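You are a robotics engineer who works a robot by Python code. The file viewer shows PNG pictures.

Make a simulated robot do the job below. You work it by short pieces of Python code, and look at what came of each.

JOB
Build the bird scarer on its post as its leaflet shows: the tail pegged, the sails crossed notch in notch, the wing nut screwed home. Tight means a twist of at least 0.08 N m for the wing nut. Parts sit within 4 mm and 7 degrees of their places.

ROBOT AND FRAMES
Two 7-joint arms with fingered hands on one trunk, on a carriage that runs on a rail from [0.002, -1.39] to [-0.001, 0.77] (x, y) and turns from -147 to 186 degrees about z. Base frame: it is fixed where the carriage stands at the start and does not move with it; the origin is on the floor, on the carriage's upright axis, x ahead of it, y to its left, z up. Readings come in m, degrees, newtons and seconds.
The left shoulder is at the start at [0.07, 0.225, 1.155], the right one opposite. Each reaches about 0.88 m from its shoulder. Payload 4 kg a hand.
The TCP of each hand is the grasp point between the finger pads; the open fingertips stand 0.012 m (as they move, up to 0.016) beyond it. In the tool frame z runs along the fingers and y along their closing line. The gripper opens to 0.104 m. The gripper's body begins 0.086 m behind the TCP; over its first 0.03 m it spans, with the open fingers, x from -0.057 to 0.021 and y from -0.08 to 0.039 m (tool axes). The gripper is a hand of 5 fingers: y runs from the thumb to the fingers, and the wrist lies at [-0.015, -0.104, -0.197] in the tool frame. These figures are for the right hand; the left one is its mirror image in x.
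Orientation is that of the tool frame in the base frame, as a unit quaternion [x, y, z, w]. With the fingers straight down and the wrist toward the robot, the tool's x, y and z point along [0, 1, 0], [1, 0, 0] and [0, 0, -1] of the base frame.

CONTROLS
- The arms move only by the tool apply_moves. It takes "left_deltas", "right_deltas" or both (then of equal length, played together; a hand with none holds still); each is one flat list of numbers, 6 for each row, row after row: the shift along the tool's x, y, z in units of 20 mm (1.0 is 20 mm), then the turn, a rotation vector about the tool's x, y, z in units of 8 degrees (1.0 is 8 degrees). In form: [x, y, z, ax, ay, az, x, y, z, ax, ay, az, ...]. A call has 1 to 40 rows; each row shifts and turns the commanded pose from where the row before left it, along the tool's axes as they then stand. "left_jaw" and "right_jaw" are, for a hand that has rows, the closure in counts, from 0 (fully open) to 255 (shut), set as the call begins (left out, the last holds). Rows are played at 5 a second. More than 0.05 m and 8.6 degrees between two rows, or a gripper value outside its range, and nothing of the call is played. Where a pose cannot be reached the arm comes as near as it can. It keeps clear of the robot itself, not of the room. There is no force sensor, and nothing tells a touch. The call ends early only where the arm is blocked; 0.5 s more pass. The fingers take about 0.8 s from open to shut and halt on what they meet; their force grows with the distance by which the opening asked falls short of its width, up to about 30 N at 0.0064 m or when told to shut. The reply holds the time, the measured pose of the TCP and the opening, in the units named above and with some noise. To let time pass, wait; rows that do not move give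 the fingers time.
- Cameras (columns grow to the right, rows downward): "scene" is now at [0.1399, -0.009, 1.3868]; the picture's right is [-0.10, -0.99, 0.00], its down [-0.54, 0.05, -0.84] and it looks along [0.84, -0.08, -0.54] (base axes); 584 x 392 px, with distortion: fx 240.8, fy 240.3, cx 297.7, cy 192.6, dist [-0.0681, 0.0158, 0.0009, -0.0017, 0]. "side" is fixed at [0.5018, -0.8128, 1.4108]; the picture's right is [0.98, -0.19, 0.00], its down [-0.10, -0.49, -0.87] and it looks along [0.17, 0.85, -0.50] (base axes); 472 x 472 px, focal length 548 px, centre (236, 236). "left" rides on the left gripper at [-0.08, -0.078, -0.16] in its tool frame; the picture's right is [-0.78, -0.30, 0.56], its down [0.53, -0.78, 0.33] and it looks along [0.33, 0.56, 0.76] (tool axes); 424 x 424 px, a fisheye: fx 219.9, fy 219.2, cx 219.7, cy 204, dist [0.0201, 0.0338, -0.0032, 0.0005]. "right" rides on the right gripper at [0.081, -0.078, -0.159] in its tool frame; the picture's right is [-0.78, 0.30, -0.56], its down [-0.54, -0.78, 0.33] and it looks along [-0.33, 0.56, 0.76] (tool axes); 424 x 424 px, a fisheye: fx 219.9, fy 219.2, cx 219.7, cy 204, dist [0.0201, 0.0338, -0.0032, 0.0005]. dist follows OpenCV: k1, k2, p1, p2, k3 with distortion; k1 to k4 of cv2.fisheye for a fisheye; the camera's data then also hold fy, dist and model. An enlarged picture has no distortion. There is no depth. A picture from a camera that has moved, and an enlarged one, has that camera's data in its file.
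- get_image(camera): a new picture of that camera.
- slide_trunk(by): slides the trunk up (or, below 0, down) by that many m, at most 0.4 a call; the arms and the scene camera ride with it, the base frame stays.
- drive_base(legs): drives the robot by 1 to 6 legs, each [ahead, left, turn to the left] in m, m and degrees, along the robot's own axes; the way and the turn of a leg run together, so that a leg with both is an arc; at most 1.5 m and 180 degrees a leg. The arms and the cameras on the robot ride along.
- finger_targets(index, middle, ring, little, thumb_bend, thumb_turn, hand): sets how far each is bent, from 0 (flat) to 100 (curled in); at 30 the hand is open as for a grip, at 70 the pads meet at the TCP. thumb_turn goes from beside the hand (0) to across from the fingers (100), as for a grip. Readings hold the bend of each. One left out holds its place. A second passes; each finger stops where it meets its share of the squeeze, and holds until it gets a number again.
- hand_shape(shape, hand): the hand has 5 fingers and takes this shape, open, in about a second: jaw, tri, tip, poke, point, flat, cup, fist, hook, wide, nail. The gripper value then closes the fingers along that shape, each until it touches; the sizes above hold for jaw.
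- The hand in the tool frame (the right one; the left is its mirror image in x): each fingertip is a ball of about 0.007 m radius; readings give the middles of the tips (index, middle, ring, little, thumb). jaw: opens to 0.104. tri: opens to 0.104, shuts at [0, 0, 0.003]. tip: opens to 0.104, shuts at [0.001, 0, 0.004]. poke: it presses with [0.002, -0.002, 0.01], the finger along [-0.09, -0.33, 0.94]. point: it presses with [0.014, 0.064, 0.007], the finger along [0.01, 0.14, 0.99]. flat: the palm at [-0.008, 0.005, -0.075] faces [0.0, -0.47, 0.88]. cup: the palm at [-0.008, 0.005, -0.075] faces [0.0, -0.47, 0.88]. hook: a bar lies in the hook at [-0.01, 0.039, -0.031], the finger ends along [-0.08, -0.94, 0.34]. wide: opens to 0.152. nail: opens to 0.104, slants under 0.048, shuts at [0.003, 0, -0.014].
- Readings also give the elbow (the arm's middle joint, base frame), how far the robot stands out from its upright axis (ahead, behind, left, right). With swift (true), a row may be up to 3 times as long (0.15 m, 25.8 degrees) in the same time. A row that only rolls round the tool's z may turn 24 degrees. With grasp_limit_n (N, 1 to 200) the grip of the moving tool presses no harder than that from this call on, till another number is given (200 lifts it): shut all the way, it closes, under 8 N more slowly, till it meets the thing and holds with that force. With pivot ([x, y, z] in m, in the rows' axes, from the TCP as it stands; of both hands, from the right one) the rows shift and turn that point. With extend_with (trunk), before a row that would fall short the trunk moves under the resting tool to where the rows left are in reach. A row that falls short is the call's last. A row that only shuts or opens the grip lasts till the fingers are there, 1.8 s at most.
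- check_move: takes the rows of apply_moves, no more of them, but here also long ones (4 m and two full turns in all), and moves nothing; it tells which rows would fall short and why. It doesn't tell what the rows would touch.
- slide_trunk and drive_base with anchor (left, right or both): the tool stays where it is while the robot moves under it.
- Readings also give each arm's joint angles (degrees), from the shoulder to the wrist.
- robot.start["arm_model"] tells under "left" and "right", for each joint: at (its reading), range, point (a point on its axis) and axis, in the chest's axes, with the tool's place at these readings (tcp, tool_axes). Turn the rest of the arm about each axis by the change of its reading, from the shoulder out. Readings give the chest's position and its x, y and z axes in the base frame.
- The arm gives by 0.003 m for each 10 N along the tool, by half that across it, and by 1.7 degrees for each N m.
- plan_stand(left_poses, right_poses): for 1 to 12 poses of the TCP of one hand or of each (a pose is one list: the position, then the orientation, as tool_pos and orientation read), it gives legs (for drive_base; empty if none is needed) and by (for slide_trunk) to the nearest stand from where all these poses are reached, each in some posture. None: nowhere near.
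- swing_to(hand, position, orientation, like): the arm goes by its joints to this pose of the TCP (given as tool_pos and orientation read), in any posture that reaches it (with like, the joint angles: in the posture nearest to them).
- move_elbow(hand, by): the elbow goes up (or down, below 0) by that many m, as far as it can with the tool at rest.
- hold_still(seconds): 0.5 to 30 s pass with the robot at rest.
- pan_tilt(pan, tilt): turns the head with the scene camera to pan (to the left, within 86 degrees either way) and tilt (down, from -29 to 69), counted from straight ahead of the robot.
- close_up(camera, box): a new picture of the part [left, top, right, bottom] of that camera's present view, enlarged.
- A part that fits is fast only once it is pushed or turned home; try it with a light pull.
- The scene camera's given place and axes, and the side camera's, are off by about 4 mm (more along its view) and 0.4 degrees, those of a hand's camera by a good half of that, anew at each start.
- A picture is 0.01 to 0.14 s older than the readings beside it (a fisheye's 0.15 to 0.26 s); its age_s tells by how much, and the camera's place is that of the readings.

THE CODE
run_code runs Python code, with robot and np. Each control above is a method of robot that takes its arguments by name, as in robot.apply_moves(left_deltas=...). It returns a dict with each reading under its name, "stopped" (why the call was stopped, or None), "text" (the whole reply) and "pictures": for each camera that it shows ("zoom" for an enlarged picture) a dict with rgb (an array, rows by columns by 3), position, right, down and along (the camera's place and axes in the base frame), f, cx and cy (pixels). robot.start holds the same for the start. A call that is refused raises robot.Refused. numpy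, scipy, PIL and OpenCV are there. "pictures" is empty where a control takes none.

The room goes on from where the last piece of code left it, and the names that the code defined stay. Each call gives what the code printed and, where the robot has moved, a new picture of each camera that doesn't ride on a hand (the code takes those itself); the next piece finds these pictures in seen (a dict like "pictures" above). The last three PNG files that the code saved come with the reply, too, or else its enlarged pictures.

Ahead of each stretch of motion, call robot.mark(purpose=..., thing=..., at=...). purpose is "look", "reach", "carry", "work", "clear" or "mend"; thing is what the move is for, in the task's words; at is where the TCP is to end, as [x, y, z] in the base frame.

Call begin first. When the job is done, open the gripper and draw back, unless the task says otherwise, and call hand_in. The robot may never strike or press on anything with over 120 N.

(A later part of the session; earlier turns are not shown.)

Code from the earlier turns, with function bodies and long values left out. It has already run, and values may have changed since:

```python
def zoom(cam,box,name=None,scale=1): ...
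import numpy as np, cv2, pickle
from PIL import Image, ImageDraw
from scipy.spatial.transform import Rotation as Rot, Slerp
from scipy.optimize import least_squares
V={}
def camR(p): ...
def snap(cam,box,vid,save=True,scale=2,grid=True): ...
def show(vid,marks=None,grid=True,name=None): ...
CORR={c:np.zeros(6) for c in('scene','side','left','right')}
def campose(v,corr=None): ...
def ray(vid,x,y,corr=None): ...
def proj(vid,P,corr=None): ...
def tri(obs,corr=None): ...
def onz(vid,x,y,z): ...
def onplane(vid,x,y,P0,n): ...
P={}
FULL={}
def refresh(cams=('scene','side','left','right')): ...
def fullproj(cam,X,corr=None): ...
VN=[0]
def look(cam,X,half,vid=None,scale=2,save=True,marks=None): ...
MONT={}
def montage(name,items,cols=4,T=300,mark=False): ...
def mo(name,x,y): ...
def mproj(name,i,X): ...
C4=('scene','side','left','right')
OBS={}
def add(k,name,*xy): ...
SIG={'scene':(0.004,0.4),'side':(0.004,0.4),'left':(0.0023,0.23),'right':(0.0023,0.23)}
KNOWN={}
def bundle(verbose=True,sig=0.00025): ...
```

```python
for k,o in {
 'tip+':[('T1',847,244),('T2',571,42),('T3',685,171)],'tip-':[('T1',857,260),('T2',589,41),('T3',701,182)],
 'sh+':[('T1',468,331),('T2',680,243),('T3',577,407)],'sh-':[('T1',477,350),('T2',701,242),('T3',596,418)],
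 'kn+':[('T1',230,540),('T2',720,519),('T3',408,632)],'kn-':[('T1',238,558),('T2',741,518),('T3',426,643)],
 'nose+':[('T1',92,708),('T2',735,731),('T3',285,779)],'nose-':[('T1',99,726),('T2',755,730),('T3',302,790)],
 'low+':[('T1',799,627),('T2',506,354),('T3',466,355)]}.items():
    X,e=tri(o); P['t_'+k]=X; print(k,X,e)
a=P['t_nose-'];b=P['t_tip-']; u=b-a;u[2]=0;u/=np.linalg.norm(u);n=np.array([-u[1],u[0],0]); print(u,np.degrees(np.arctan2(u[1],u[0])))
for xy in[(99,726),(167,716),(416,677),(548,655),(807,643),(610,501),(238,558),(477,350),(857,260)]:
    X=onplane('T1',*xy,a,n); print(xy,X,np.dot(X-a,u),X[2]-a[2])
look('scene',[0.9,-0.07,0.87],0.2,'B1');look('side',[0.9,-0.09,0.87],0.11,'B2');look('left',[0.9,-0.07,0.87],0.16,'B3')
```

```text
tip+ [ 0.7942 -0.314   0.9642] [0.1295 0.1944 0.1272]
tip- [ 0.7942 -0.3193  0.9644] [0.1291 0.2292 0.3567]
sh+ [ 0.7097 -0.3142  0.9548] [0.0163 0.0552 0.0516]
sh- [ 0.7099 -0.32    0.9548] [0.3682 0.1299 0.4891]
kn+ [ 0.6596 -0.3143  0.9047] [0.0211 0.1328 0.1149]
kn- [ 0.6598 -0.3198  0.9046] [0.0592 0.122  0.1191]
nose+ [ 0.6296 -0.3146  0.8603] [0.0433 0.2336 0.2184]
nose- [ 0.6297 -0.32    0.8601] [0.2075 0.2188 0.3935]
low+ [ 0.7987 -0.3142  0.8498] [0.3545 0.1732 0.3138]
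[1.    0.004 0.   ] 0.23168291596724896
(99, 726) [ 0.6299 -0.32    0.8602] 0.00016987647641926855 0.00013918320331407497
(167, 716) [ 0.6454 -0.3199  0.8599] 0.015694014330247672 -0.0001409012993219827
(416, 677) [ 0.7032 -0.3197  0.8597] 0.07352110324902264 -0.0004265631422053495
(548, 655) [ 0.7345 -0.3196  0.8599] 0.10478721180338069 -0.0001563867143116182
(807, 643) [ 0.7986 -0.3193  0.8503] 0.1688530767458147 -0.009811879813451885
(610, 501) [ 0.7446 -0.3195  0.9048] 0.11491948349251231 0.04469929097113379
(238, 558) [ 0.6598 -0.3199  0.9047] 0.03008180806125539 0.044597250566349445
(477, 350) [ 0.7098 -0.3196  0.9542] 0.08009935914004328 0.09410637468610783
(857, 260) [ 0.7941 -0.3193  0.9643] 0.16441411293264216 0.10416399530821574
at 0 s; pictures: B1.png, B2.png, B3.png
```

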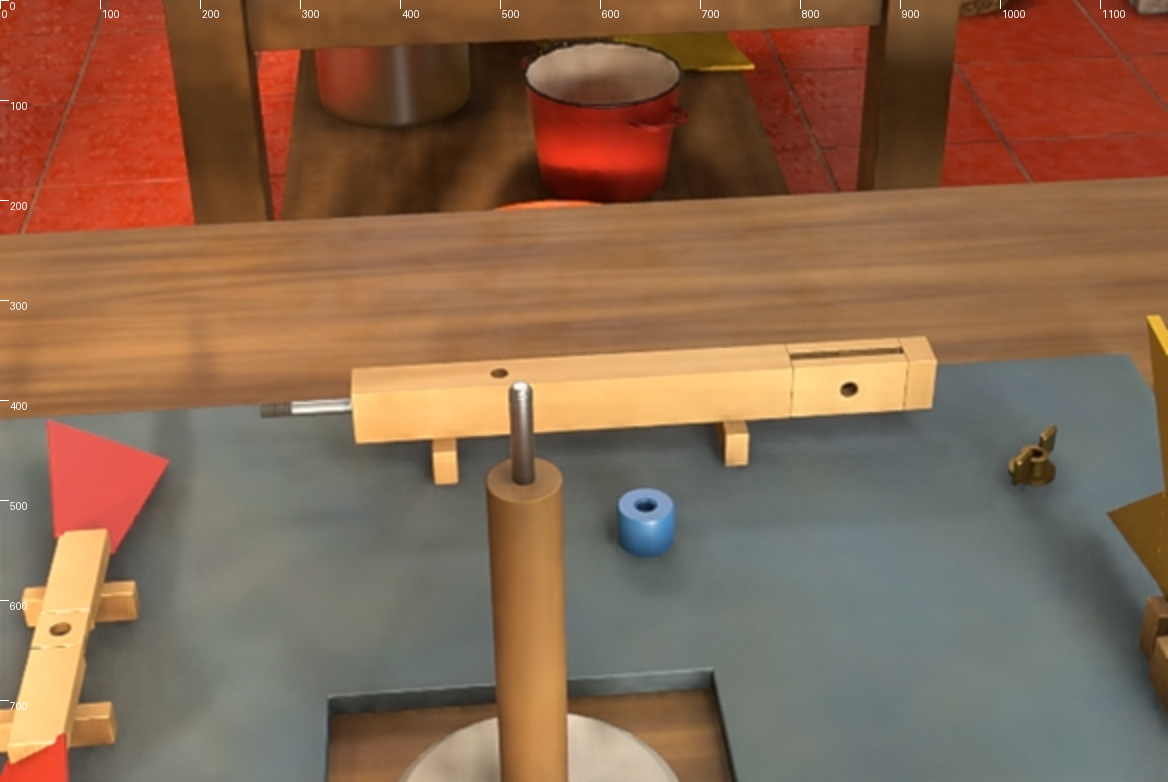

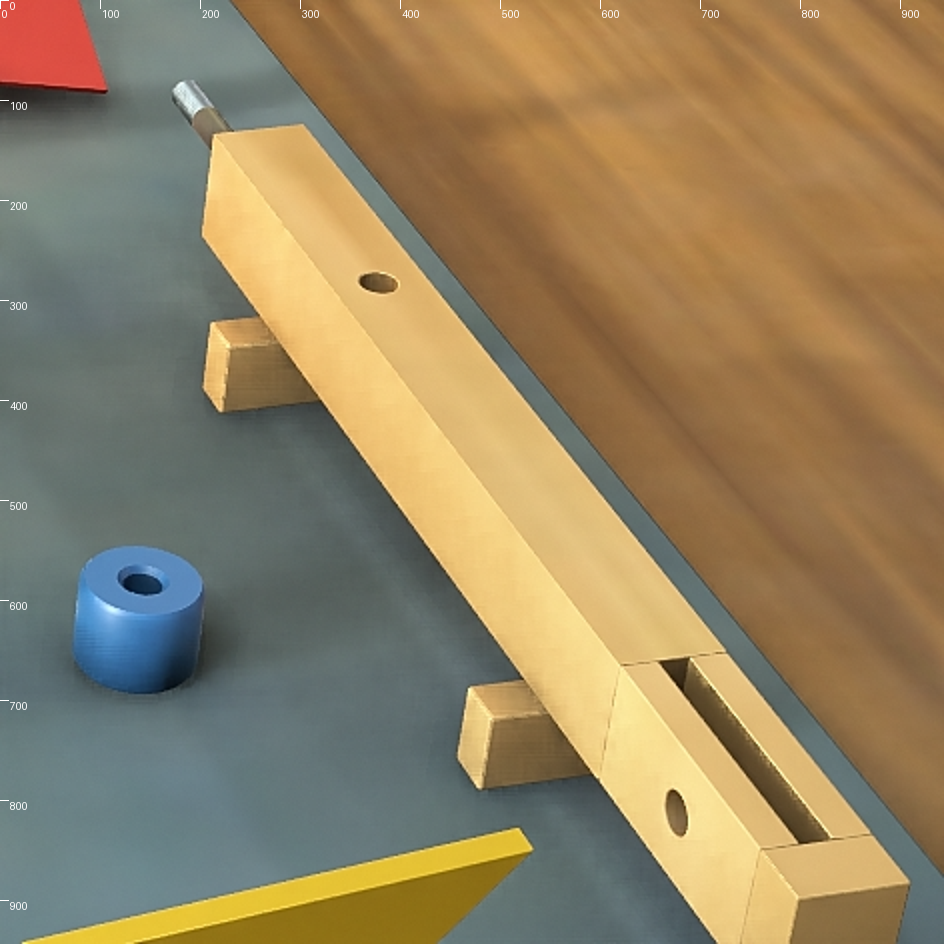

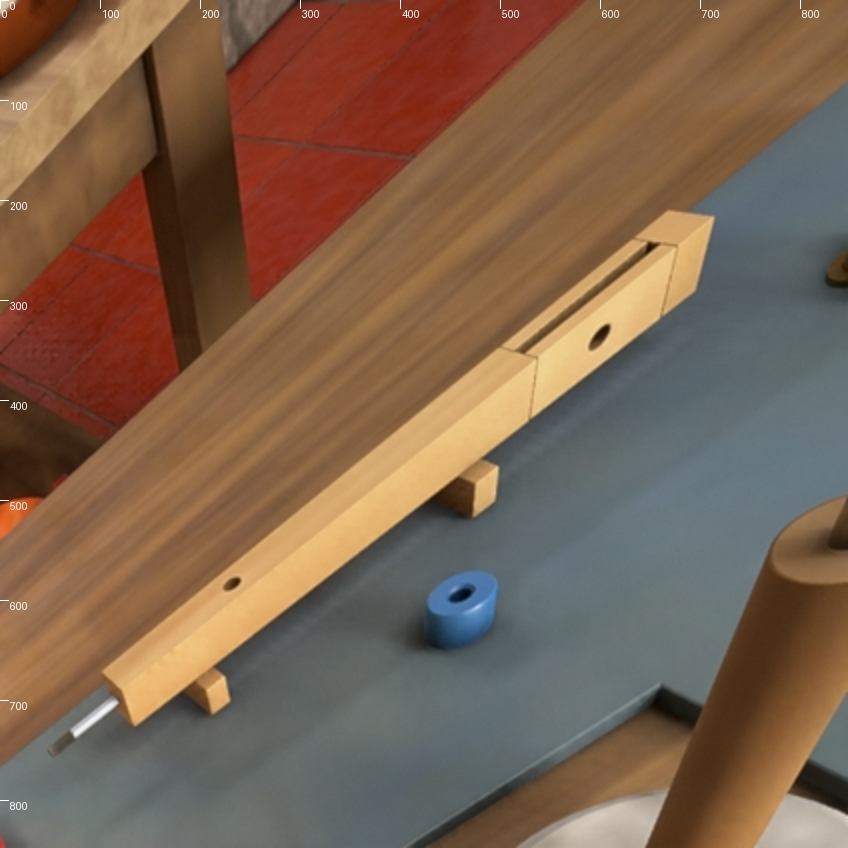

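```python
zt=0.8814
for xy in[(213,134),(303,124),(621,665),(725,652),(658,661),(690,657),(761,850),(871,835),(799,844),(833,840),(797,899),(909,883),(359,281),(398,284)]:
    print(xy,onz('B2',*xy,zt))
for xy in[(202,236),(599,779)]: print(xy,onplane('B2',*xy,[0.892,0,0],[1,0,0]))
for xy in[(355,443),(933,408),(937,362)]: print(xy,onplane('B1',*xy,[0.892,0,0],[1,0,0]))
for xy in[(261,410),(291,409),(352,406)]: print(xy,onplane('B1',*xy,[0.9032,0,0],[1,0,0]))
look('side',[0.753,0.22,0.86],0.17,'B1');look('left',[0.753,0.22,0.86],0.16,'B2');look('side',[0.628,-0.028,0.94],0.13,'B3')
```

```text
(213, 134) [0.8911 0.0473 0.8814]
(303, 124) [0.9151 0.0475 0.8814]
(621, 665) [ 0.892  -0.1768  0.8814]
(725, 652) [ 0.915  -0.1769  0.8814]
(658, 661) [ 0.9001 -0.177   0.8814]
(690, 657) [ 0.9071 -0.1771  0.8814]
(761, 850) [ 0.8919 -0.237   0.8814]
(871, 835) [ 0.9149 -0.2371  0.8814]
(799, 844) [ 0.8999 -0.2368  0.8814]
(833, 840) [ 0.907  -0.237   0.8814]
(797, 899) [ 0.8916 -0.2517  0.8814]
(909, 883) [ 0.9149 -0.2517  0.8814]
(359, 281) [ 0.899  -0.0255  0.8814]
(398, 284) [ 0.9075 -0.0286  0.8814]
(202, 236) [0.892  0.0489 0.8505]
(599, 779) [ 0.892  -0.1764  0.8515]
(355, 443) [0.892  0.048  0.8514]
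(933, 408) [ 0.892  -0.2524  0.8517]
(937, 362) [ 0.892  -0.2518  0.8805]
(261, 410) [0.9032 0.0944 0.8674]
(291, 409) [0.9032 0.0793 0.867 ]
(352, 406) [0.9032 0.0485 0.8666]
at 0 s; pictures: B1.png, B2.png, B3.png
```

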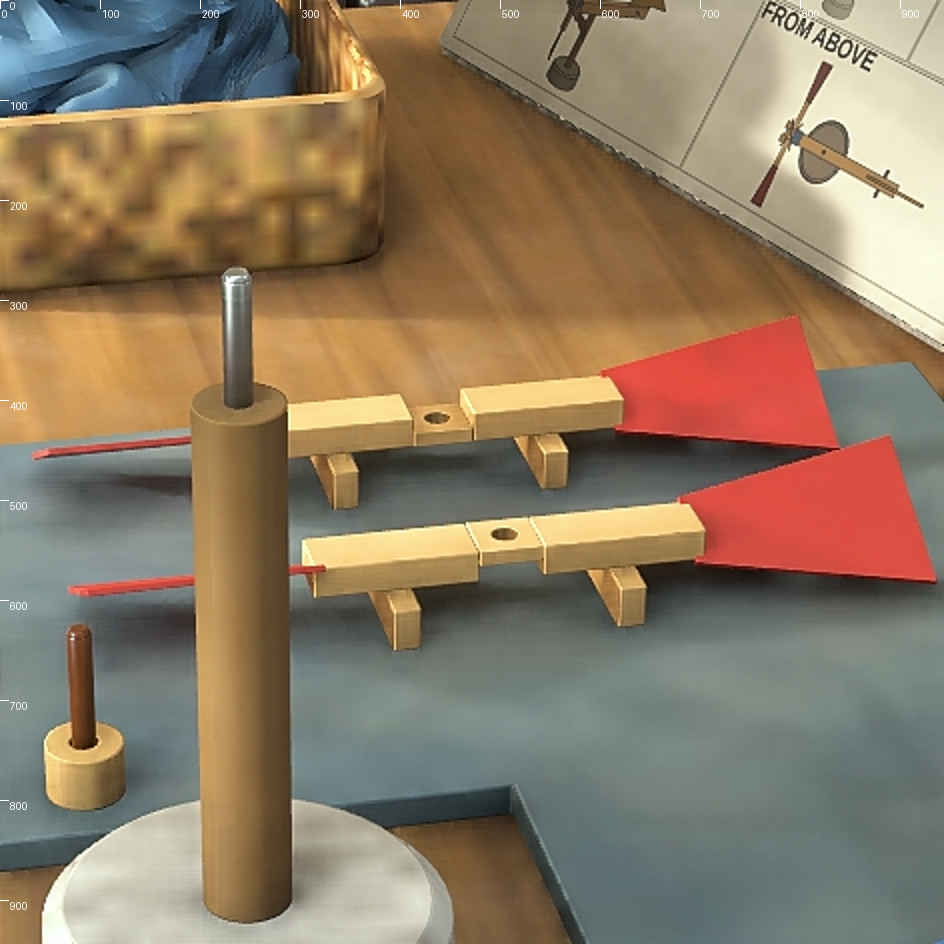

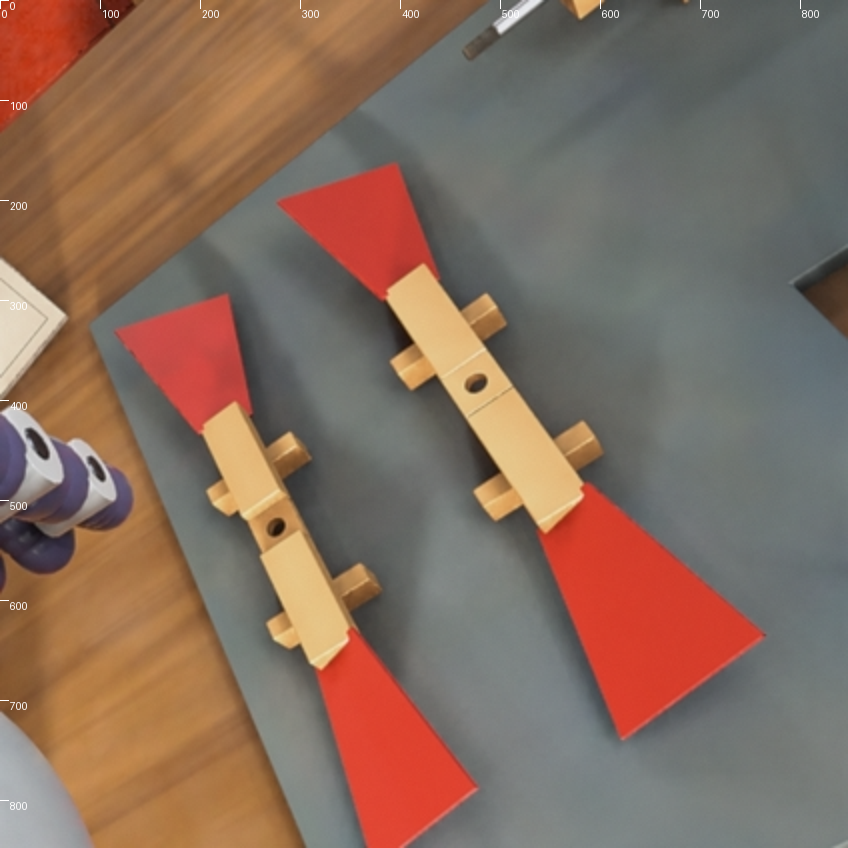

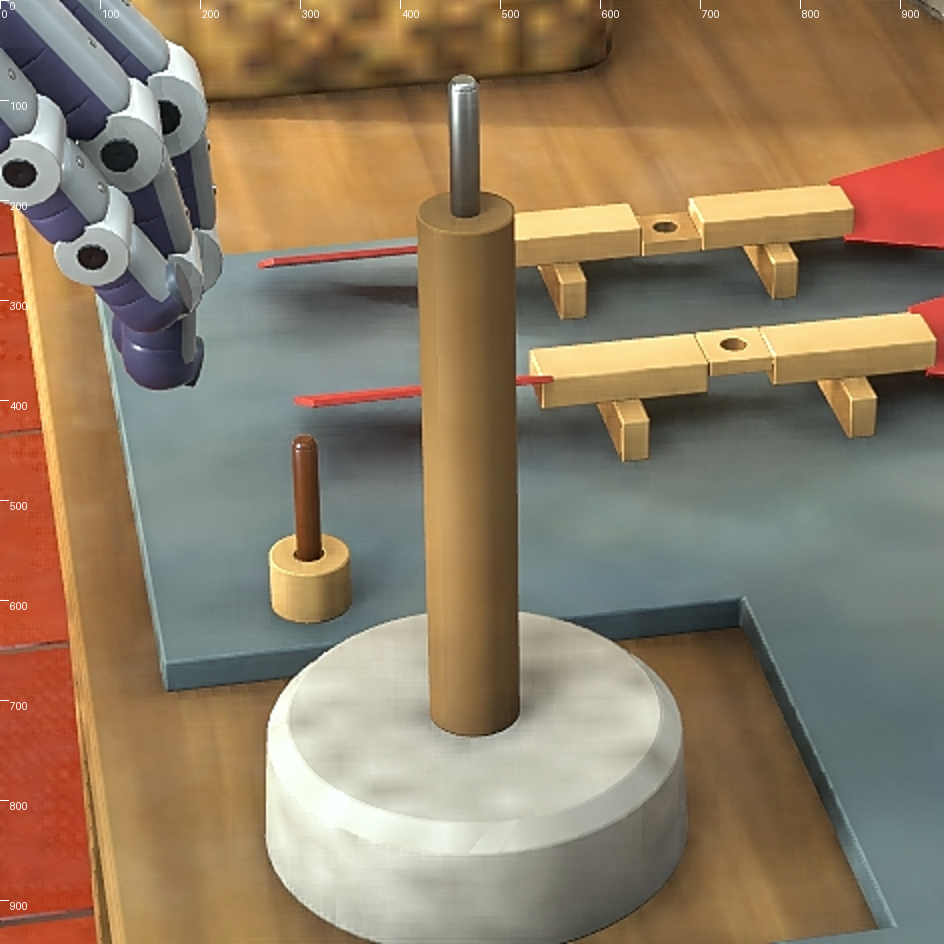

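```python
zt=0.8599
print('s2');
for xy in[(387,289),(424,263),(441,375),(486,349),(468,416),(513,388),(538,521),(585,492)]: print(xy,onz('B2',*xy,zt))
for xy in[(302,540),(465,522),(478,548),(528,517),(543,543),(690,503),(705,528)]: print(xy,onz('B1',*xy,zt))
print('s1')
for xy in[(400,394),(413,420),(460,390),(473,413),(609,377),(623,400)]: print(xy,onz('B1',*xy,zt))
for k,o in {'s2a':[('B1',890,435),('B2',277,202)],'s2b':[('B1',935,580),('B2',398,163)],'s1a':[('B1',796,316),('B2',116,332)],'s1b':[('B1',837,447),('B2',228,294)],'s2c':[('B1',68,588),('B2',622,738)],'s2d':[('B1',85,590),('B2',765,634)]}.items(): print(k,*tri(o))
pin=P['pin']; n=np.array([0.16,0.98,0])
for xy in[(465,211),(417,213),(515,209),(449,130),(479,130),(474,706),(265,830),(688,810)]: print('post',xy,onplane('B3',*xy,pin,n))
for xy in[(309,552),(269,555),(350,552),(293,480),(319,480)]: print('peg',xy,onplane('B3',*xy,P['peg'],[0.1,0.99,0]))
print('under',onplane('B1',478,581,[0,0.162,0],[0,1,0]))
def qR(q): return Rot.from_quat(q).as_matrix()
st=robot.start
Rr=qR(st['right_orientation']); pr=np.array(st['right_tool_pos'])
look('side',pr+Rr@[0,0,-0.05],0.13,'B1');look('scene',pr+Rr@[0,0,-0.03],0.09,'B2');look('left',pr+Rr@[0,0,-0.03],0.09,'B3')
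tips=[pr+Rr@np.array(t) for t in st['right_fingertips']]
for b in('B1','B2'): show(b,marks=[tuple(proj(b,t)) for t in tips])
```

```text
s2
(387, 289) [0.8226 0.1803 0.8599]
(424, 263) [0.8221 0.1612 0.8599]
(441, 375) [0.7664 0.1817 0.8599]
(486, 349) [0.7644 0.1612 0.8599]
(468, 416) [0.7417 0.1818 0.8599]
(513, 388) [0.741  0.1615 0.8599]
(538, 521) [0.6847 0.182  0.8599]
(585, 492) [0.6848 0.1623 0.8599]
(302, 540) [0.6835 0.1823 0.8599]
(465, 522) [0.7418 0.1836 0.8599]
(478, 548) [0.7419 0.1643 0.8599]
(528, 517) [0.7643 0.1827 0.8599]
(543, 543) [0.7647 0.1632 0.8599]
(690, 503) [0.8228 0.1813 0.8599]
(705, 528) [0.8226 0.1623 0.8599]
s1
(400, 394) [0.7412 0.2875 0.8599]
(413, 420) [0.7412 0.2652 0.8599]
(460, 390) [0.764  0.2863 0.8599]
(473, 413) [0.7643 0.2663 0.8599]
(609, 377) [0.822  0.2857 0.8599]
(623, 400) [0.8219 0.2655 0.8599]
s2a [0.9027 0.2001 0.869 ] [0.2915 0.2915]
s2b [0.9015 0.1434 0.8403] [0.2934 0.2934]
s1a [0.9013 0.3041 0.8692] [0.3248 0.3248]
s1b [0.9013 0.2482 0.8406] [0.0334 0.0334]
s2c [0.6036 0.1998 0.8404] [0.3029 0.3029]
s2d [0.6035 0.1437 0.8706] [0.3515 0.3515]
post (465, 211) [ 0.6277 -0.0277  1.0198]
post (417, 213) [ 0.6152 -0.0257  1.0195]
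post (515, 209) [ 0.6407 -0.0299  1.0201]
post (449, 130) [ 0.624  -0.0271  1.0433]
post (479, 130) [ 0.6317 -0.0284  1.0431]
post (474, 706) [ 0.6273 -0.0277  0.8618]
post (265, 830) [ 0.5662 -0.0177  0.8195]
post (688, 810) [ 0.6886 -0.0377  0.823 ]
peg (309, 552) [0.5937 0.0822 0.8509]
peg (269, 555) [0.5812 0.0834 0.8506]
peg (350, 552) [0.6065 0.0809 0.85  ]
peg (293, 480) [0.5899 0.0825 0.8775]
peg (319, 480) [0.5979 0.0817 0.877 ]
under [0.7416 0.162  0.8481]
at 0 s; pictures: B1.png, B2.png
```

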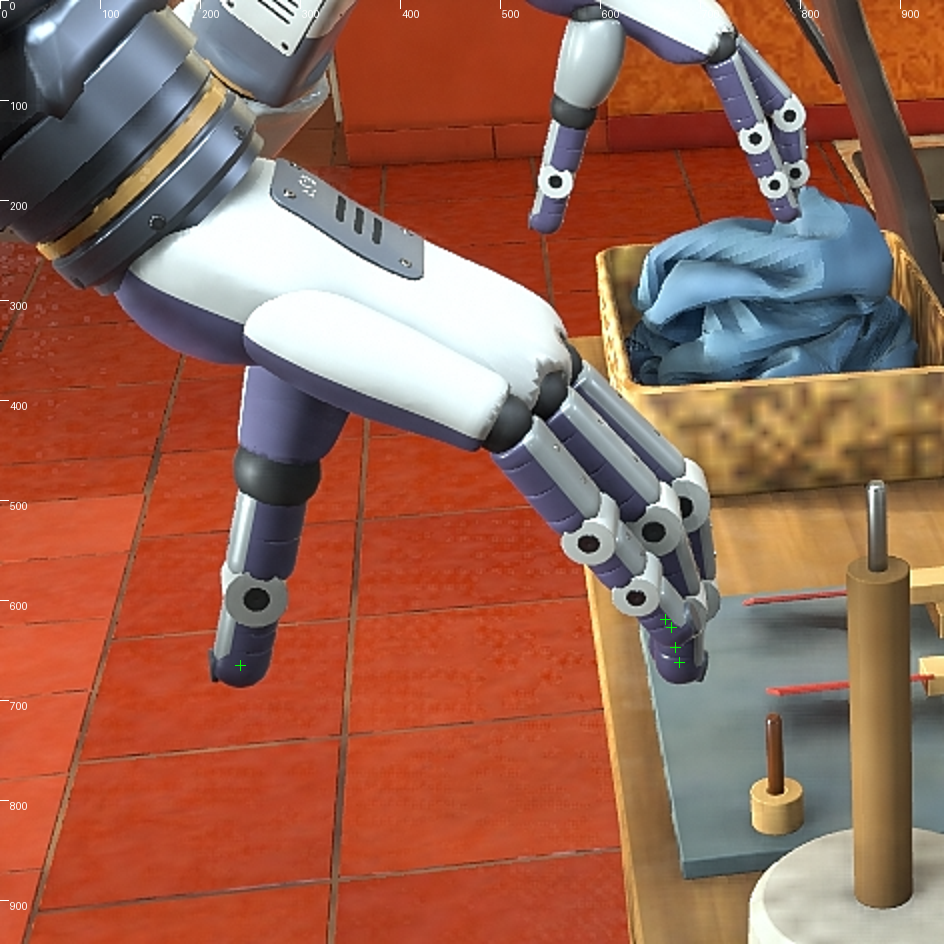

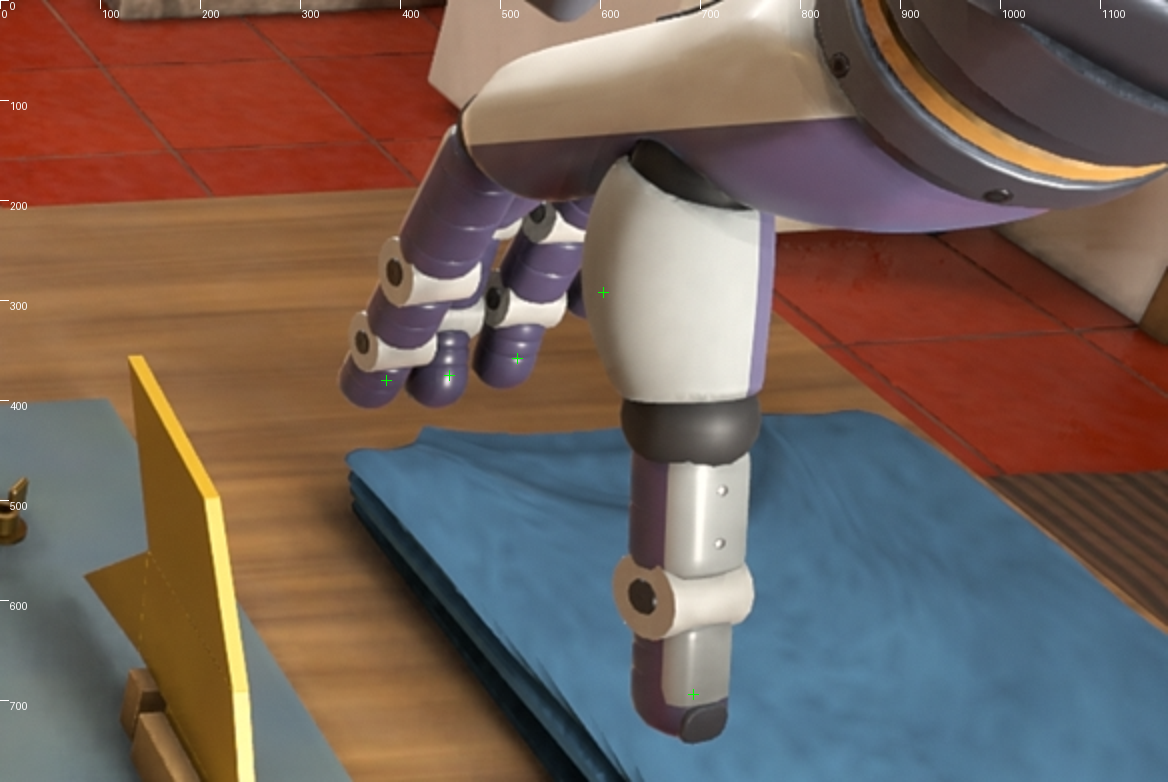

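```python
Rl=qR(st['left_orientation']); pl=np.array(st['left_tool_pos'])
nom=np.array([[0.0057,0.0582,0.003],[-0.011,0.0592,0.0038],[-0.028,0.0596,-0.0002],[-0.0428,0.0571,-0.019],[0,-0.0588,0.002]])
TR=[pr+Rr@t for t in nom]; TL=[pl+Rl@(t*[-1,1,1]) for t in nom]
montage('m1',[('Rth',c,TR[4],0.015) for c in C4]+[('Rix',c,TR[0],0.015) for c in C4]+[('Rring',c,TR[2],0.015) for c in C4],mark=True)
montage('m2',[('Lth',c,TL[4],0.015) for c in C4]+[('Lix',c,TL[0],0.015) for c in C4]+[('Lring',c,TL[2],0.015) for c in C4],mark=True)
r=robot.get_image(camera='side'); print(r.keys())
```

```text
dict_keys(['stopped', 'text', 'taken', 'pictures'])
at 0 s; pictures: m1.png, m2.png
```

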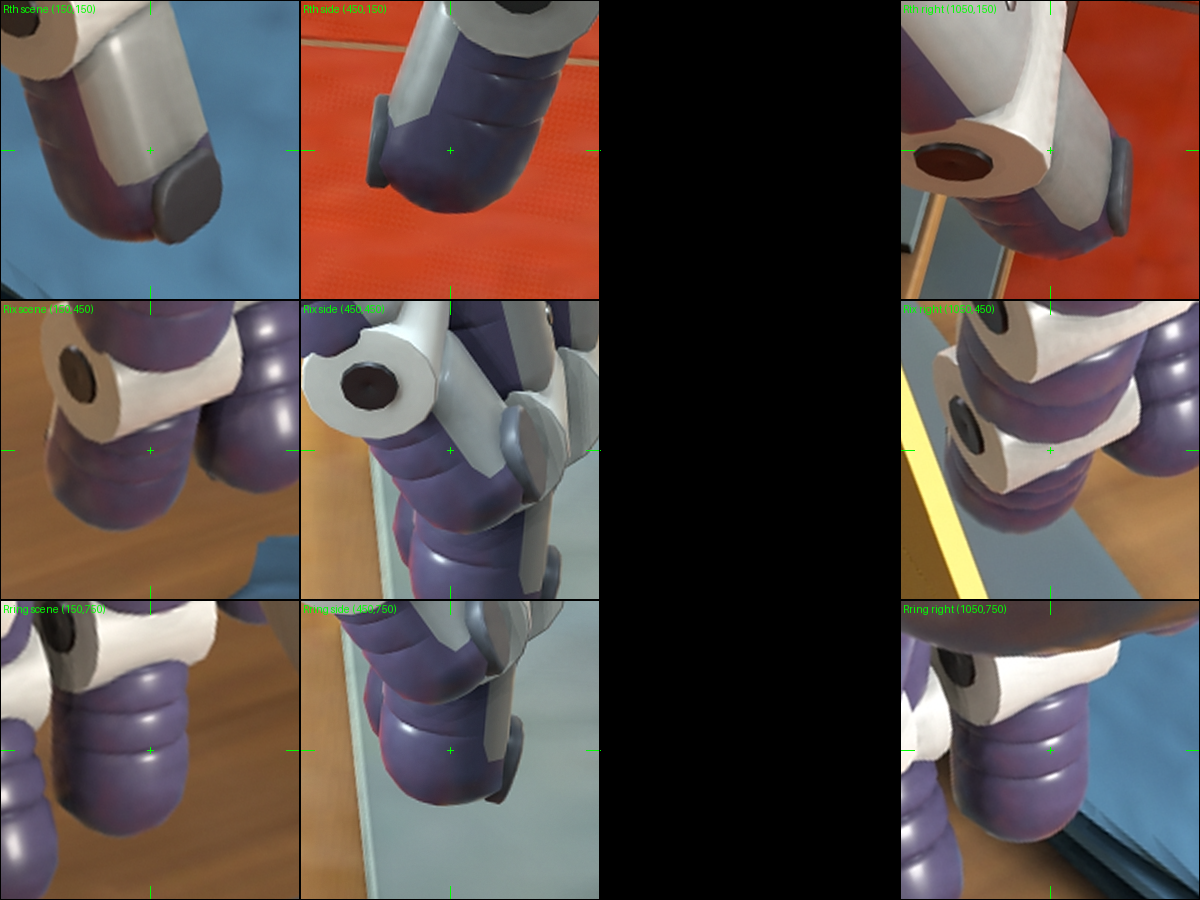

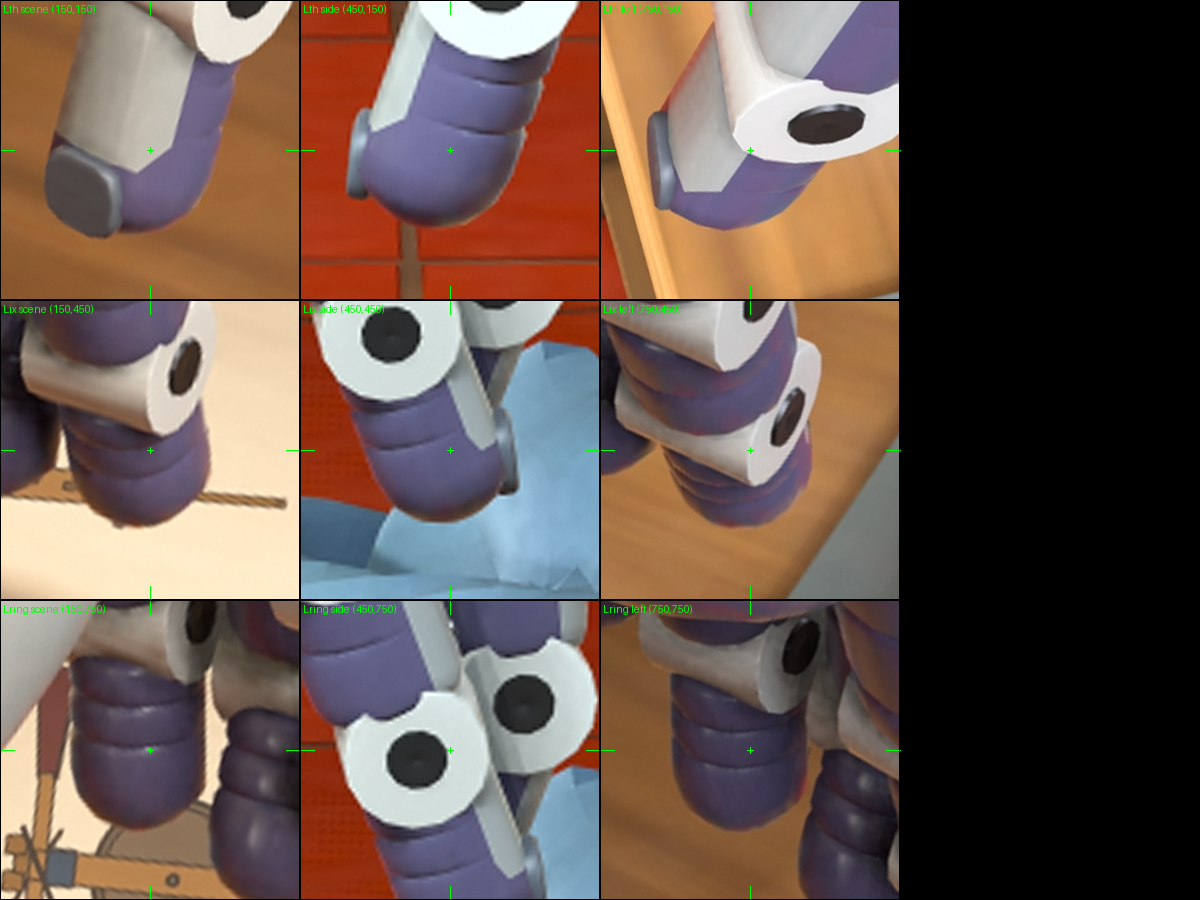

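```python
add('Rth','m1',(130,163),(455,137),(1043,180)); add('Rix','m1',(117,459),(1020,463)); add('Rring','m1',(120,767),(447,738),(1019,774))
add('Lth','m2',(137,156),(440,151),(727,152)); add('Lix','m2',(139,457),(438,452),(740,457)); add('Lring','m2',(138,762),(739,762))
for k,X in(('Rth',TR[4]),('Rix',TR[0]),('Rring',TR[2]),('Lth',TL[4]),('Lix',TL[0]),('Lring',TL[2])): KNOWN[k]=(X,0.001)
bundle()
for k in KNOWN: print(k,(P[k]-KNOWN[k][0])*1000)
```

```text
scene [2.2735 1.6058 1.4913] [ 0.1464 -0.1511  0.1472]
side [-2.4995  1.7151 -5.2729] [-0.1318  0.0257  0.2896]
left [-0.8027  1.1685 -0.2003] [0.0542 0.0108 0.2064]
right [ 5.1926 -0.2449 -0.0032] [ 0.0468  0.1646 -0.0132]
pin [ 0.6288 -0.0297  1.0578] [0.   0.06 0.08 0.11]
bhole [ 0.9053 -0.0296  0.8813] [0.08 0.03 0.04 0.04]
phole [ 0.8938 -0.21    0.8665] [0.06 0.02 0.08 0.09]
spacer [ 0.8242 -0.0957  0.8534] [0.05 0.02 0.07 0.11]
s1 [0.7548 0.2757 0.8535] [0.22 0.02 0.21 0.04]
s2 [0.7551 0.1707 0.8596] [0.13 0.05 0.09 0.13]
mB [ 0.7313 -0.1158  0.8312] [0.2  0.09 0.12 0.06]
mC [ 0.5461 -0.116   0.8312] [0.12 0.03 0.07]
mD [0.546  0.0565 0.8315] [0.08 0.03 0.18 0.25]
nut [ 0.8595 -0.3012  0.8434] [0.09 0.06 0.07 0.14]
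peg [0.595  0.0807 0.8915] [0.17 0.11 0.07 0.09]
mE [ 0.5458 -0.3893  0.8309] [0.08 0.08]
mG [0.5464 0.3304 0.8293] [0.04 0.04]
mF [ 0.9647 -0.3893  0.8307] [0.05 0.07 0.07]
mA [0.7312 0.0565 0.8312] [0.16 0.11 0.3 ]
axle [0.9037 0.0929 0.8678] [0.31 0.1  0.22]
mH [0.9639 0.3294 0.8314] [0.19 0.03 0.27 0.16]
leafc [0.9916 0.3531 0.8315] [0.15 0.11 0.28 0.17]
Rth [ 0.4114 -0.2621  1.1251] [0.18 0.07 0.14]
Rix [ 0.5292 -0.2561  1.1243] [0.28 0.17]
Rring [ 0.5302 -0.2896  1.1269] [0.02 0.01 0.15]
Lth [0.5133 0.2519 1.0877] [0.07 0.18 0.59]
Lix [0.6309 0.2457 1.0868] [0.06 0.06 0.22]
Lring [0.6323 0.2795 1.0895] [0.12 0.13]
Rth [-0.2248  0.2312  0.0302]
Rix [0.5716 0.5265 0.1812]
Rring [ 0.2192  0.7038 -0.3818]
Lth [-0.5517  0.0281 -0.0334]
Lix [ 0.0233 -0.2716  0.0923]
Lring [-0.0068 -0.2571 -0.4274]
at 0 s; pictures: none, as the robot has not moved
```

```python
AM=robot.start['arm_model']
def rodr(a,t):
    K=np.array([[0,-a[2],a[1]],[a[2],0,-a[0]],[-a[1],a[0],0]]); return np.eye(3)+np.sin(t)*K+(1-np.cos(t))*K@K
ARM={}
for h in('left','right'):
    m=AM[h]; ax=np.array(m['axis']); ax/=np.linalg.norm(ax,axis=1)[:,None]
    U,_,Vt=np.linalg.svd(np.array(m['tool_axes']).T)
    ARM[h]=dict(at=np.array(m['at']),rng=np.array(m['range']),pt=np.array(m['point']),ax=ax,tcp=np.array(m['tcp']),R=U@Vt)
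def Rz(d): return rodr([0,0,1.],np.radians(d))
def Ry(d): return rodr([0,1.,0],np.radians(d))
def Rx(d): return rodr([1.,0,0],np.radians(d))
def fk(h,q,stand):
    A=ARM[h]; R=Rz(stand[1]); t=np.array([0,stand[0],stand[2]]); pts=[];axs=[]
    for i in range(7):
        p=R@A['pt'][i]+t; a=R@A['ax'][i]; pts.append(p); axs.append(a)
        Ri=rodr(a,np.radians(q[i]-A['at'][i])); R=Ri@R; t=Ri@(t-p)+p
    return R@A['tcp']+t,R@A['R'],np.array(pts),np.array(axs)
def ik(h,p,R,stand,q0,iters=80,center=0.02):
    q=np.array(q0,float); rng=ARM[h]['rng']; mid=rng.mean(1); half=(rng[:,1]-rng[:,0])/2
    for it in range(iters):
        x,Rc,pts,axs=fk(h,q,stand)
        e=np.r_[p-x,0.25*Rot.from_matrix(R@Rc.T).as_rotvec()]
        J=np.r_[np.cross(axs,x-pts).T,0.25*axs.T]
        Jp=J.T@np.linalg.inv(J@J.T+1e-4*np.eye(6))
        u=(q-mid)/half
        dq=Jp@e+(np.eye(7)-Jp@J)@(-center*10*u**5 if it<iters-10 else 0*u)
        dq*=min(1,0.3/np.abs(dq).max()) if np.abs(dq).max()>0 else 1
        q=np.clip(q+np.degrees(dq),rng[:,0]+1,rng[:,1]-1)
        if np.abs(dq).max()<2e-4 and np.linalg.norm(e)<2e-4: break
    x,Rc,pts,axs=fk(h,q,stand)
    err=np.linalg.norm(p-x)+0.25*Rot.from_matrix(R@Rc.T).magnitude()
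    return q,err,pts
def frame(z,y):
    z=np.array(z,float);z/=np.linalg.norm(z); y=np.array(y,float); y=y-z*(y@z); y/=np.linalg.norm(y); return np.c_[np.cross(y,z),y,z]
def quat(R): return [float(a) for a in Rot.from_matrix(R).as_quat()]
DOWN=frame([0,0,-1],[1,0,0])
def pose7(p,R): return [float(a) for a in p]+quat(R)
print(robot.plan_stand(right_poses=[pose7([0.905,-0.10,0.87],DOWN)]))
print(robot.plan_stand(right_poses=[pose7([0.905,-0.10,0.87],DOWN),pose7([0.86,-0.30,0.845],DOWN)]))
print(robot.plan_stand(left_poses=[pose7([0.73,0.276,0.857],frame([0,0,-1],[0,-1,0]))]))
qr=ARM['right']['at'];ql=ARM['left']['at']
for th in(20,25,30,35,40):
  for y0 in(0,-0.05):
    q,e,pts=ik('right',np.array([0.905,-0.10,0.868]),DOWN,(y0,th,1.155),qr); print(th,y0,q.round(0),round(e,4),pts[3])
```

```text
{'stopped': None, 'text': 'legs: [[0.0, 0.0, 60.0]]\nby: -0.1', 'legs': [[0.0, 0.0, 60.0]], 'by': -0.1, 'pictures': {}}
{'stopped': None, 'text': 'legs: [[0.0002, -0.1488, 0.0], [0.0, 0.0, 60.0]]\nby: -0.1', 'legs': [[0.0002, -0.1488, 0.0], [0.0, 0.0, 60.0]], 'by': -0.1, 'pictures': {}}
{'stopped': None, 'text': 'legs: [[-0.0003, 0.2262, 0.0], [0.0, 0.0, -60.0]]\nby: -0.1', 'legs': [[-0.0003, 0.2262, 0.0], [0.0, 0.0, -60.0]], 'by': -0.1, 'pictures': {}}
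20 0 [  82.   20.  -93.   13.  -97.   45. -162.] 0.0087 [ 0.4795 -0.1667  1.1084]
20 -0.05 [  82.   11.  -95.    3.  -94.   46. -163.] 0.0198 [ 0.4716 -0.1655  1.1034]
25 0 [  83.   33.  -94.   27. -102.   46. -153.] 0.0 [ 0.4957 -0.2009  1.115 ]
25 -0.05 [  82.   24.  -94.   19. -102.   47. -153.] 0.0 [ 0.4957 -0.2024  1.1121]
30 0 [  83.   45.  -95.   39. -105.   47. -146.] 0.0 [ 0.5053 -0.2268  1.1211]
30 -0.05 [  83.   38.  -96.   35. -106.   48. -143.] 0.0 [ 0.5106 -0.2401  1.1204]
35 0 [  82.   55.  -94.   47. -108.   47. -143.] 0.0 [ 0.5115 -0.2407  1.124 ]
35 -0.05 [  83.   49.  -96.   45. -109.   49. -138.] 0.0 [ 0.5196 -0.2576  1.1244]
40 0 [  79.   64.  -91.   53. -110.   48. -141.] 0.0 [ 0.5151 -0.2484  1.1241]
40 -0.05 [  82.   59.  -94.   51. -112.   49. -136.] 0.0 [ 0.5252 -0.2678  1.1254]
at 0 s; pictures: scene, side
```

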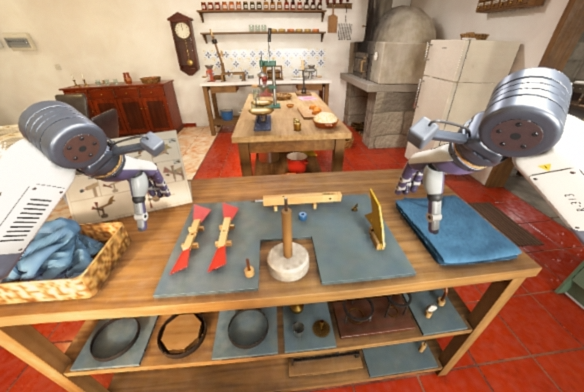

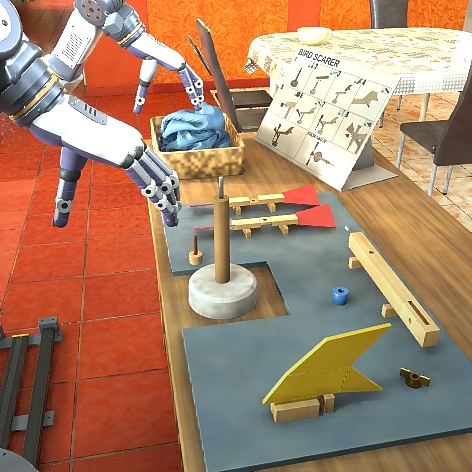

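```python
stand=(0.0,0.0,1.1548)
x,R_,pts,axs=fk('right',ARM['right']['at'],stand); xl,_,ptsl,_=fk('left',ARM['left']['at'],stand)
print(pts)
snap('scene',[380,40,584,260],'A1',save=False); show('A1',marks=[tuple(proj('A1',p))+(i+1,) for i,p in enumerate(pts) if i>2])
snap('side',[0,0,240,240],'A2',save=False); show('A2',marks=[tuple(proj('A2',p))+(i+1,) for i,p in enumerate(pts) if i>2]+[tuple(proj('A2',p))+('L%d'%(i+1),) for i,p in enumerate(ptsl) if i>2])
print(V['A1']['f']*2/np.dot(pts[5]-V['A1']['pos'],V['A1']['R'][:,2]),V['A2']['f']*2/np.dot(pts[5]-V['A2']['pos'],V['A2']['R'][:,2]))
```

```text
[[ 0.07   -0.155   1.1548]
 [ 0.07   -0.225   1.1548]
 [ 0.124  -0.3104  1.1409]
 [ 0.2639 -0.503   1.1216]
 [ 0.3077 -0.4375  1.1899]
 [ 0.366  -0.2765  1.3242]
 [ 0.3991 -0.2765  1.2803]]
3208.302268058286 4521.83364106673
at 0 s; pictures: A1.png, A2.png
```

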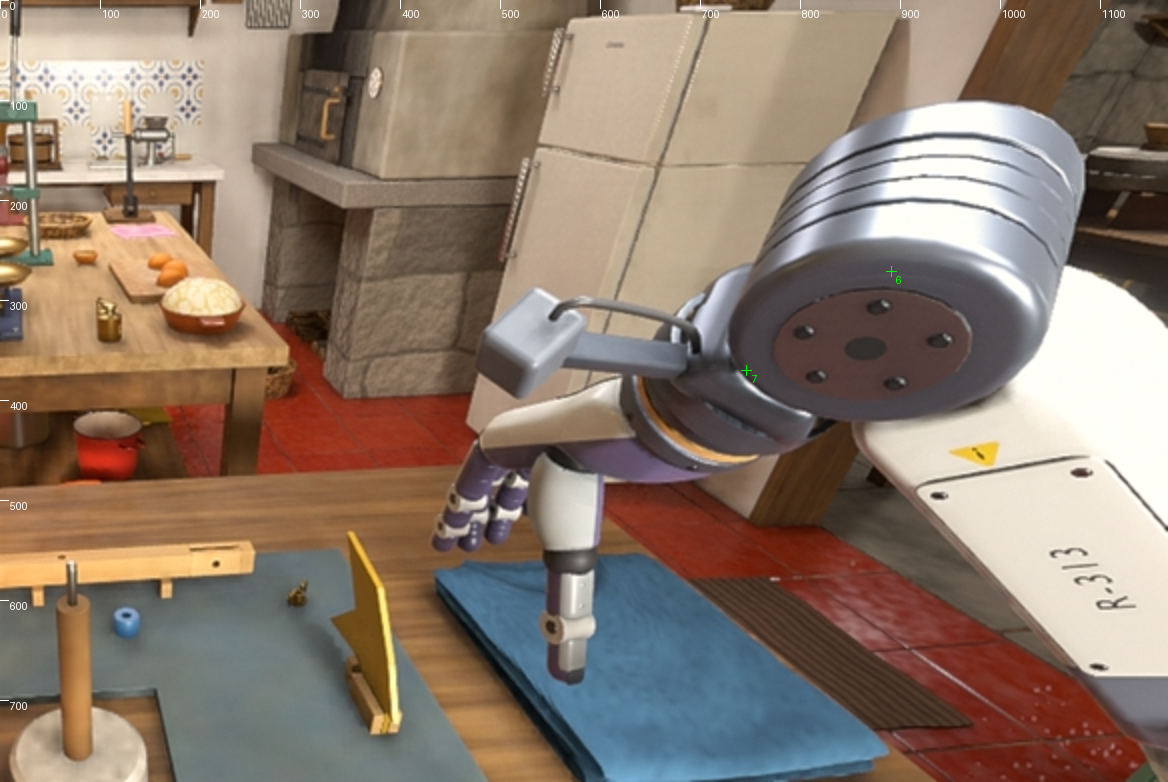

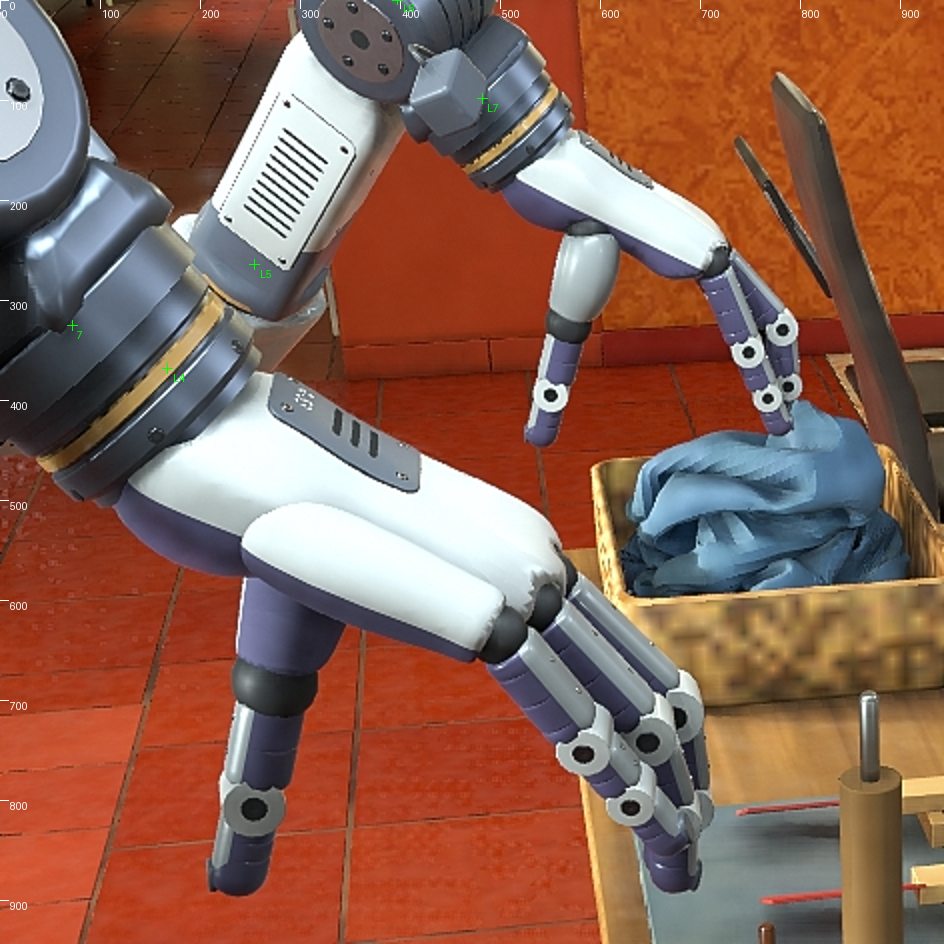

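```python
rng_=np.random.default_rng(0)
def margin(h,q):
    r=ARM[h]['rng']; return min((q-r[:,0]).min(),(r[:,1]-q).min())
def best(h,p,R,stand,n=4):
    out=[]; r=ARM[h]['rng']
    s=1 if h=='right' else -1
    seeds=[ARM[h]['at'],[60,40,-40,80,0,0,0],[60,40,-40,80,-90*s,60*s,-100*s],[60,40,-40,80,90*s,-60*s,60*s],[30,20,0,100,0,60,0],[30,20,0,100,0,-60,0]]
    for q0 in seeds:
        q,e,pts=ik(h,np.array(p,float),R,stand,q0,iters=60)
        if e<0.001: out.append((margin(h,q),q,pts))
    out.sort(key=lambda a:-a[0]); return out
post=np.array([0.6288,-0.0297,1.035]); Zu=np.array([0,0,1.])
def dirs(psi):
    u=np.array([np.cos(np.radians(psi)),np.sin(np.radians(psi)),0]); return u,np.cross(Zu,u)
def rep(name,h,p,R,stand):
    o=best(h,p,R,stand)
    print('  ',name,h,stand,'none' if not o else (round(o[0][0]),o[0][1].round(0),o[0][2][3].round(2)))
for psi in(0,25):
    u,n=dirs(psi); print('psi',psi)
    rep('beam place','right',post+0.045*u,frame(-Zu,n),(0,30,1.155))
    rep('tail place','right',post+0.215*u+0.075*Zu,frame(u-Zu,n),(0,30,1.155))
    rep('peg R','right',post+0.18*u-0.03*n,frame(n,u),(0,30,1.155))
    for th in(30,15,0): rep('peg L','left',post+0.18*u+0.03*n,frame(-n,u),(0,th,1.155))
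    for th in(30,15):
        rep('hold L','left',post+0.07*u,frame(0.7*u-Zu,-n),(0,th,1.155))
    for stn in((0,30,1.155),(0,15,1.155),(0,30,1.3)):
        rep('spacer R up','right',post-0.13*u,frame(u,Zu),stn); rep('spacer R left','right',post-0.13*u,frame(u,n),stn)
    for stn in((0,-20,1.155),(0,-20,1.25)):
        rep('sail1','left',post-0.13*u,frame(u,Zu),stn); rep('sail2','left',post-0.13*u,frame(u,-n),stn)
for stn in((0,-15,1.155),(0,-20,1.155),(0,-25,1.155),(0,-25,1.25)):
    rep('pick s1','left',[0.73,0.276,0.857],frame(-Zu,[0,-1,0]),stn)
```

```text
psi 0
   beam place right (0, 30, 1.155) (38, array([ 88.,  66., -74.,  83., 113., -77., -44.]), array([ 0.46, -0.34,  1.16]))
   tail place right (0, 30, 1.155) (57, array([ 88.,  61., -67.,  74., -92.,  54., 115.]), array([ 0.47, -0.32,  1.16]))
   peg R right (0, 30, 1.155) (60, array([ 27.,  37.,  17.,  72.,  97., -52.,  26.]), array([ 0.4 , -0.27,  0.93]))
   peg L left (0, 30, 1.155) none
   peg L left (0, 15, 1.155) none
   peg L left (0, 0, 1.155) (24, array([ 64.,   1., -14.,  29., 101., -47.,   3.]), array([0.39, 0.23, 1.03]))
   hold L left (0, 30, 1.155) none
   hold L left (0, 15, 1.155) (17, array([ 89.,  -6., -76.,  51.,  91., -52., -63.]), array([0.35, 0.27, 1.15]))
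   spacer R up right (0, 30, 1.155) (8, array([-28.,  -3.,  -6., 136.,  44.,  33., -66.]), array([ 0.04, -0.21,  0.85]))
   spacer R left right (0, 30, 1.155) none
   spacer R up right (0, 15, 1.155) (16, array([-18.,  -6., -18., 128.,  38.,  27., -63.]), array([ 0.03, -0.18,  0.83]))
   spacer R left right (0, 15, 1.155) none
   spacer R up right (0, 30, 1.3) (32, array([-27.,   9., -13., 111.,  42.,  61., -54.]), array([ 0.08, -0.27,  0.99]))
   spacer R left right (0, 30, 1.3) (7, array([ 10.,  72., -72., 137., -70., -67.,  23.]), array([ 0.36, -0.42,  1.18]))
   sail1 left (0, -20, 1.155) (19, array([-13.,  -2., -26., 125.,  51.,  38., -81.]), array([0.08, 0.19, 0.82]))
   sail2 left (0, -20, 1.155) none
   sail1 left (0, -20, 1.25) (34, array([   7.,   27.,  -58.,  110., -107.,  -81.,   95.]), array([0.24, 0.3 , 0.94]))
   sail2 left (0, -20, 1.25) (7, array([  2.,  42., -44., 137., -44., -45., -21.]), array([0.24, 0.38, 0.99]))
psi 25
   beam place right (0, 30, 1.155) (30, array([102.,  57., -96.,  70., -50.,  85., 108.]), array([ 0.48, -0.3 ,  1.19]))
   tail place right (0, 30, 1.155) (57, array([101.,  52., -90.,  60., -55.,  55.,  80.]), array([ 0.49, -0.27,  1.2 ]))
   peg R right (0, 30, 1.155) (37, array([ 53.,  32.,   8.,  39., 101., -78.,   7.]), array([ 0.47, -0.2 ,  1.  ]))
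   peg L left (0, 30, 1.155) none
   peg L left (0, 15, 1.155) (31, array([  71.,    8.,  -77.,   53.,  -98.,   -4., -103.]), array([0.31, 0.35, 1.05]))
   peg L left (0, 0, 1.155) (44, array([ 47.,  21., -36.,  75.,  46., -16.,  85.]), array([0.32, 0.34, 0.95]))
   hold L left (0, 30, 1.155) none
   hold L left (0, 15, 1.155) (20, array([ 90.,  -3., -80.,  65.,  63., -54., -19.]), array([0.35, 0.29, 1.16]))
   spacer R up right (0, 30, 1.155) (7, array([-22.,  83., -35., 137., -94., -91., 126.]), array([ 0.34, -0.45,  1.1 ]))
   spacer R left right (0, 30, 1.155) (2, array([ 113.,  130., -129.,  142.,  -23.,   14.,   -3.]), array([ 0.15, -0.49,  1.06]))
   spacer R up right (0, 15, 1.155) (13, array([-20.,  14.,   0., 131.,  14.,  17.,   1.]), array([ 0.06, -0.31,  0.84]))
   spacer R left right (0, 15, 1.155) (7, array([-28.,  75.,  10., 137.,  11.,   5., -34.]), array([ 0.19, -0.52,  1.07]))
   spacer R up right (0, 30, 1.3) (31, array([-35.,   9.,  12., 111.,  11.,  48.,   4.]), array([ 0.05, -0.29,  1.01]))
   spacer R left right (0, 30, 1.3) (19, array([   7.,   94.,  -71.,  125., -108.,  -55.,   72.]), array([ 0.35, -0.45,  1.31]))
   sail1 left (0, -20, 1.155) (25, array([  19.,    2.,  -53.,  102., -111.,  -88.,   66.]), array([0.26, 0.14, 0.84]))
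   sail2 left (0, -20, 1.155) (14, array([ 16.,   3., -47., 130., -54., -75., -48.]), array([0.24, 0.16, 0.83]))
   sail1 left (0, -20, 1.25) (23, array([  13.,    1.,  -51.,   88., -117.,  -92.,   82.]), array([0.22, 0.15, 0.92]))
   sail2 left (0, -20, 1.25) (23, array([ 19.,  18., -61., 121., -58., -79., -23.]), array([0.28, 0.23, 0.94]))
   pick s1 left (0, -15, 1.155) (23, array([ 70.,  40., -47.,  25.,  94., -92., -96.]), array([0.43, 0.33, 1.08]))
   pick s1 left (0, -20, 1.155) (34, array([ 79.,  54., -91.,  36., -48.,  81.,  84.]), array([0.43, 0.36, 1.11]))
   pick s1 left (0, -25, 1.155) (36, array([ 78.,  64., -91.,  42., -47.,  79.,  85.]), array([0.43, 0.38, 1.12]))
   pick s1 left (0, -25, 1.25) (24, array([  52.,   50.,  -31.,   26.,   92.,  -87., -102.]), array([0.44, 0.32, 1.12]))
at 0 s; pictures: none, as the robot has not moved
```

```python
snap('scene',[0,150,230,330],'A1'); snap('side',[130,0,330,200],'A2')
```

```text
at 0 s; pictures: A1.png, A2.png
```

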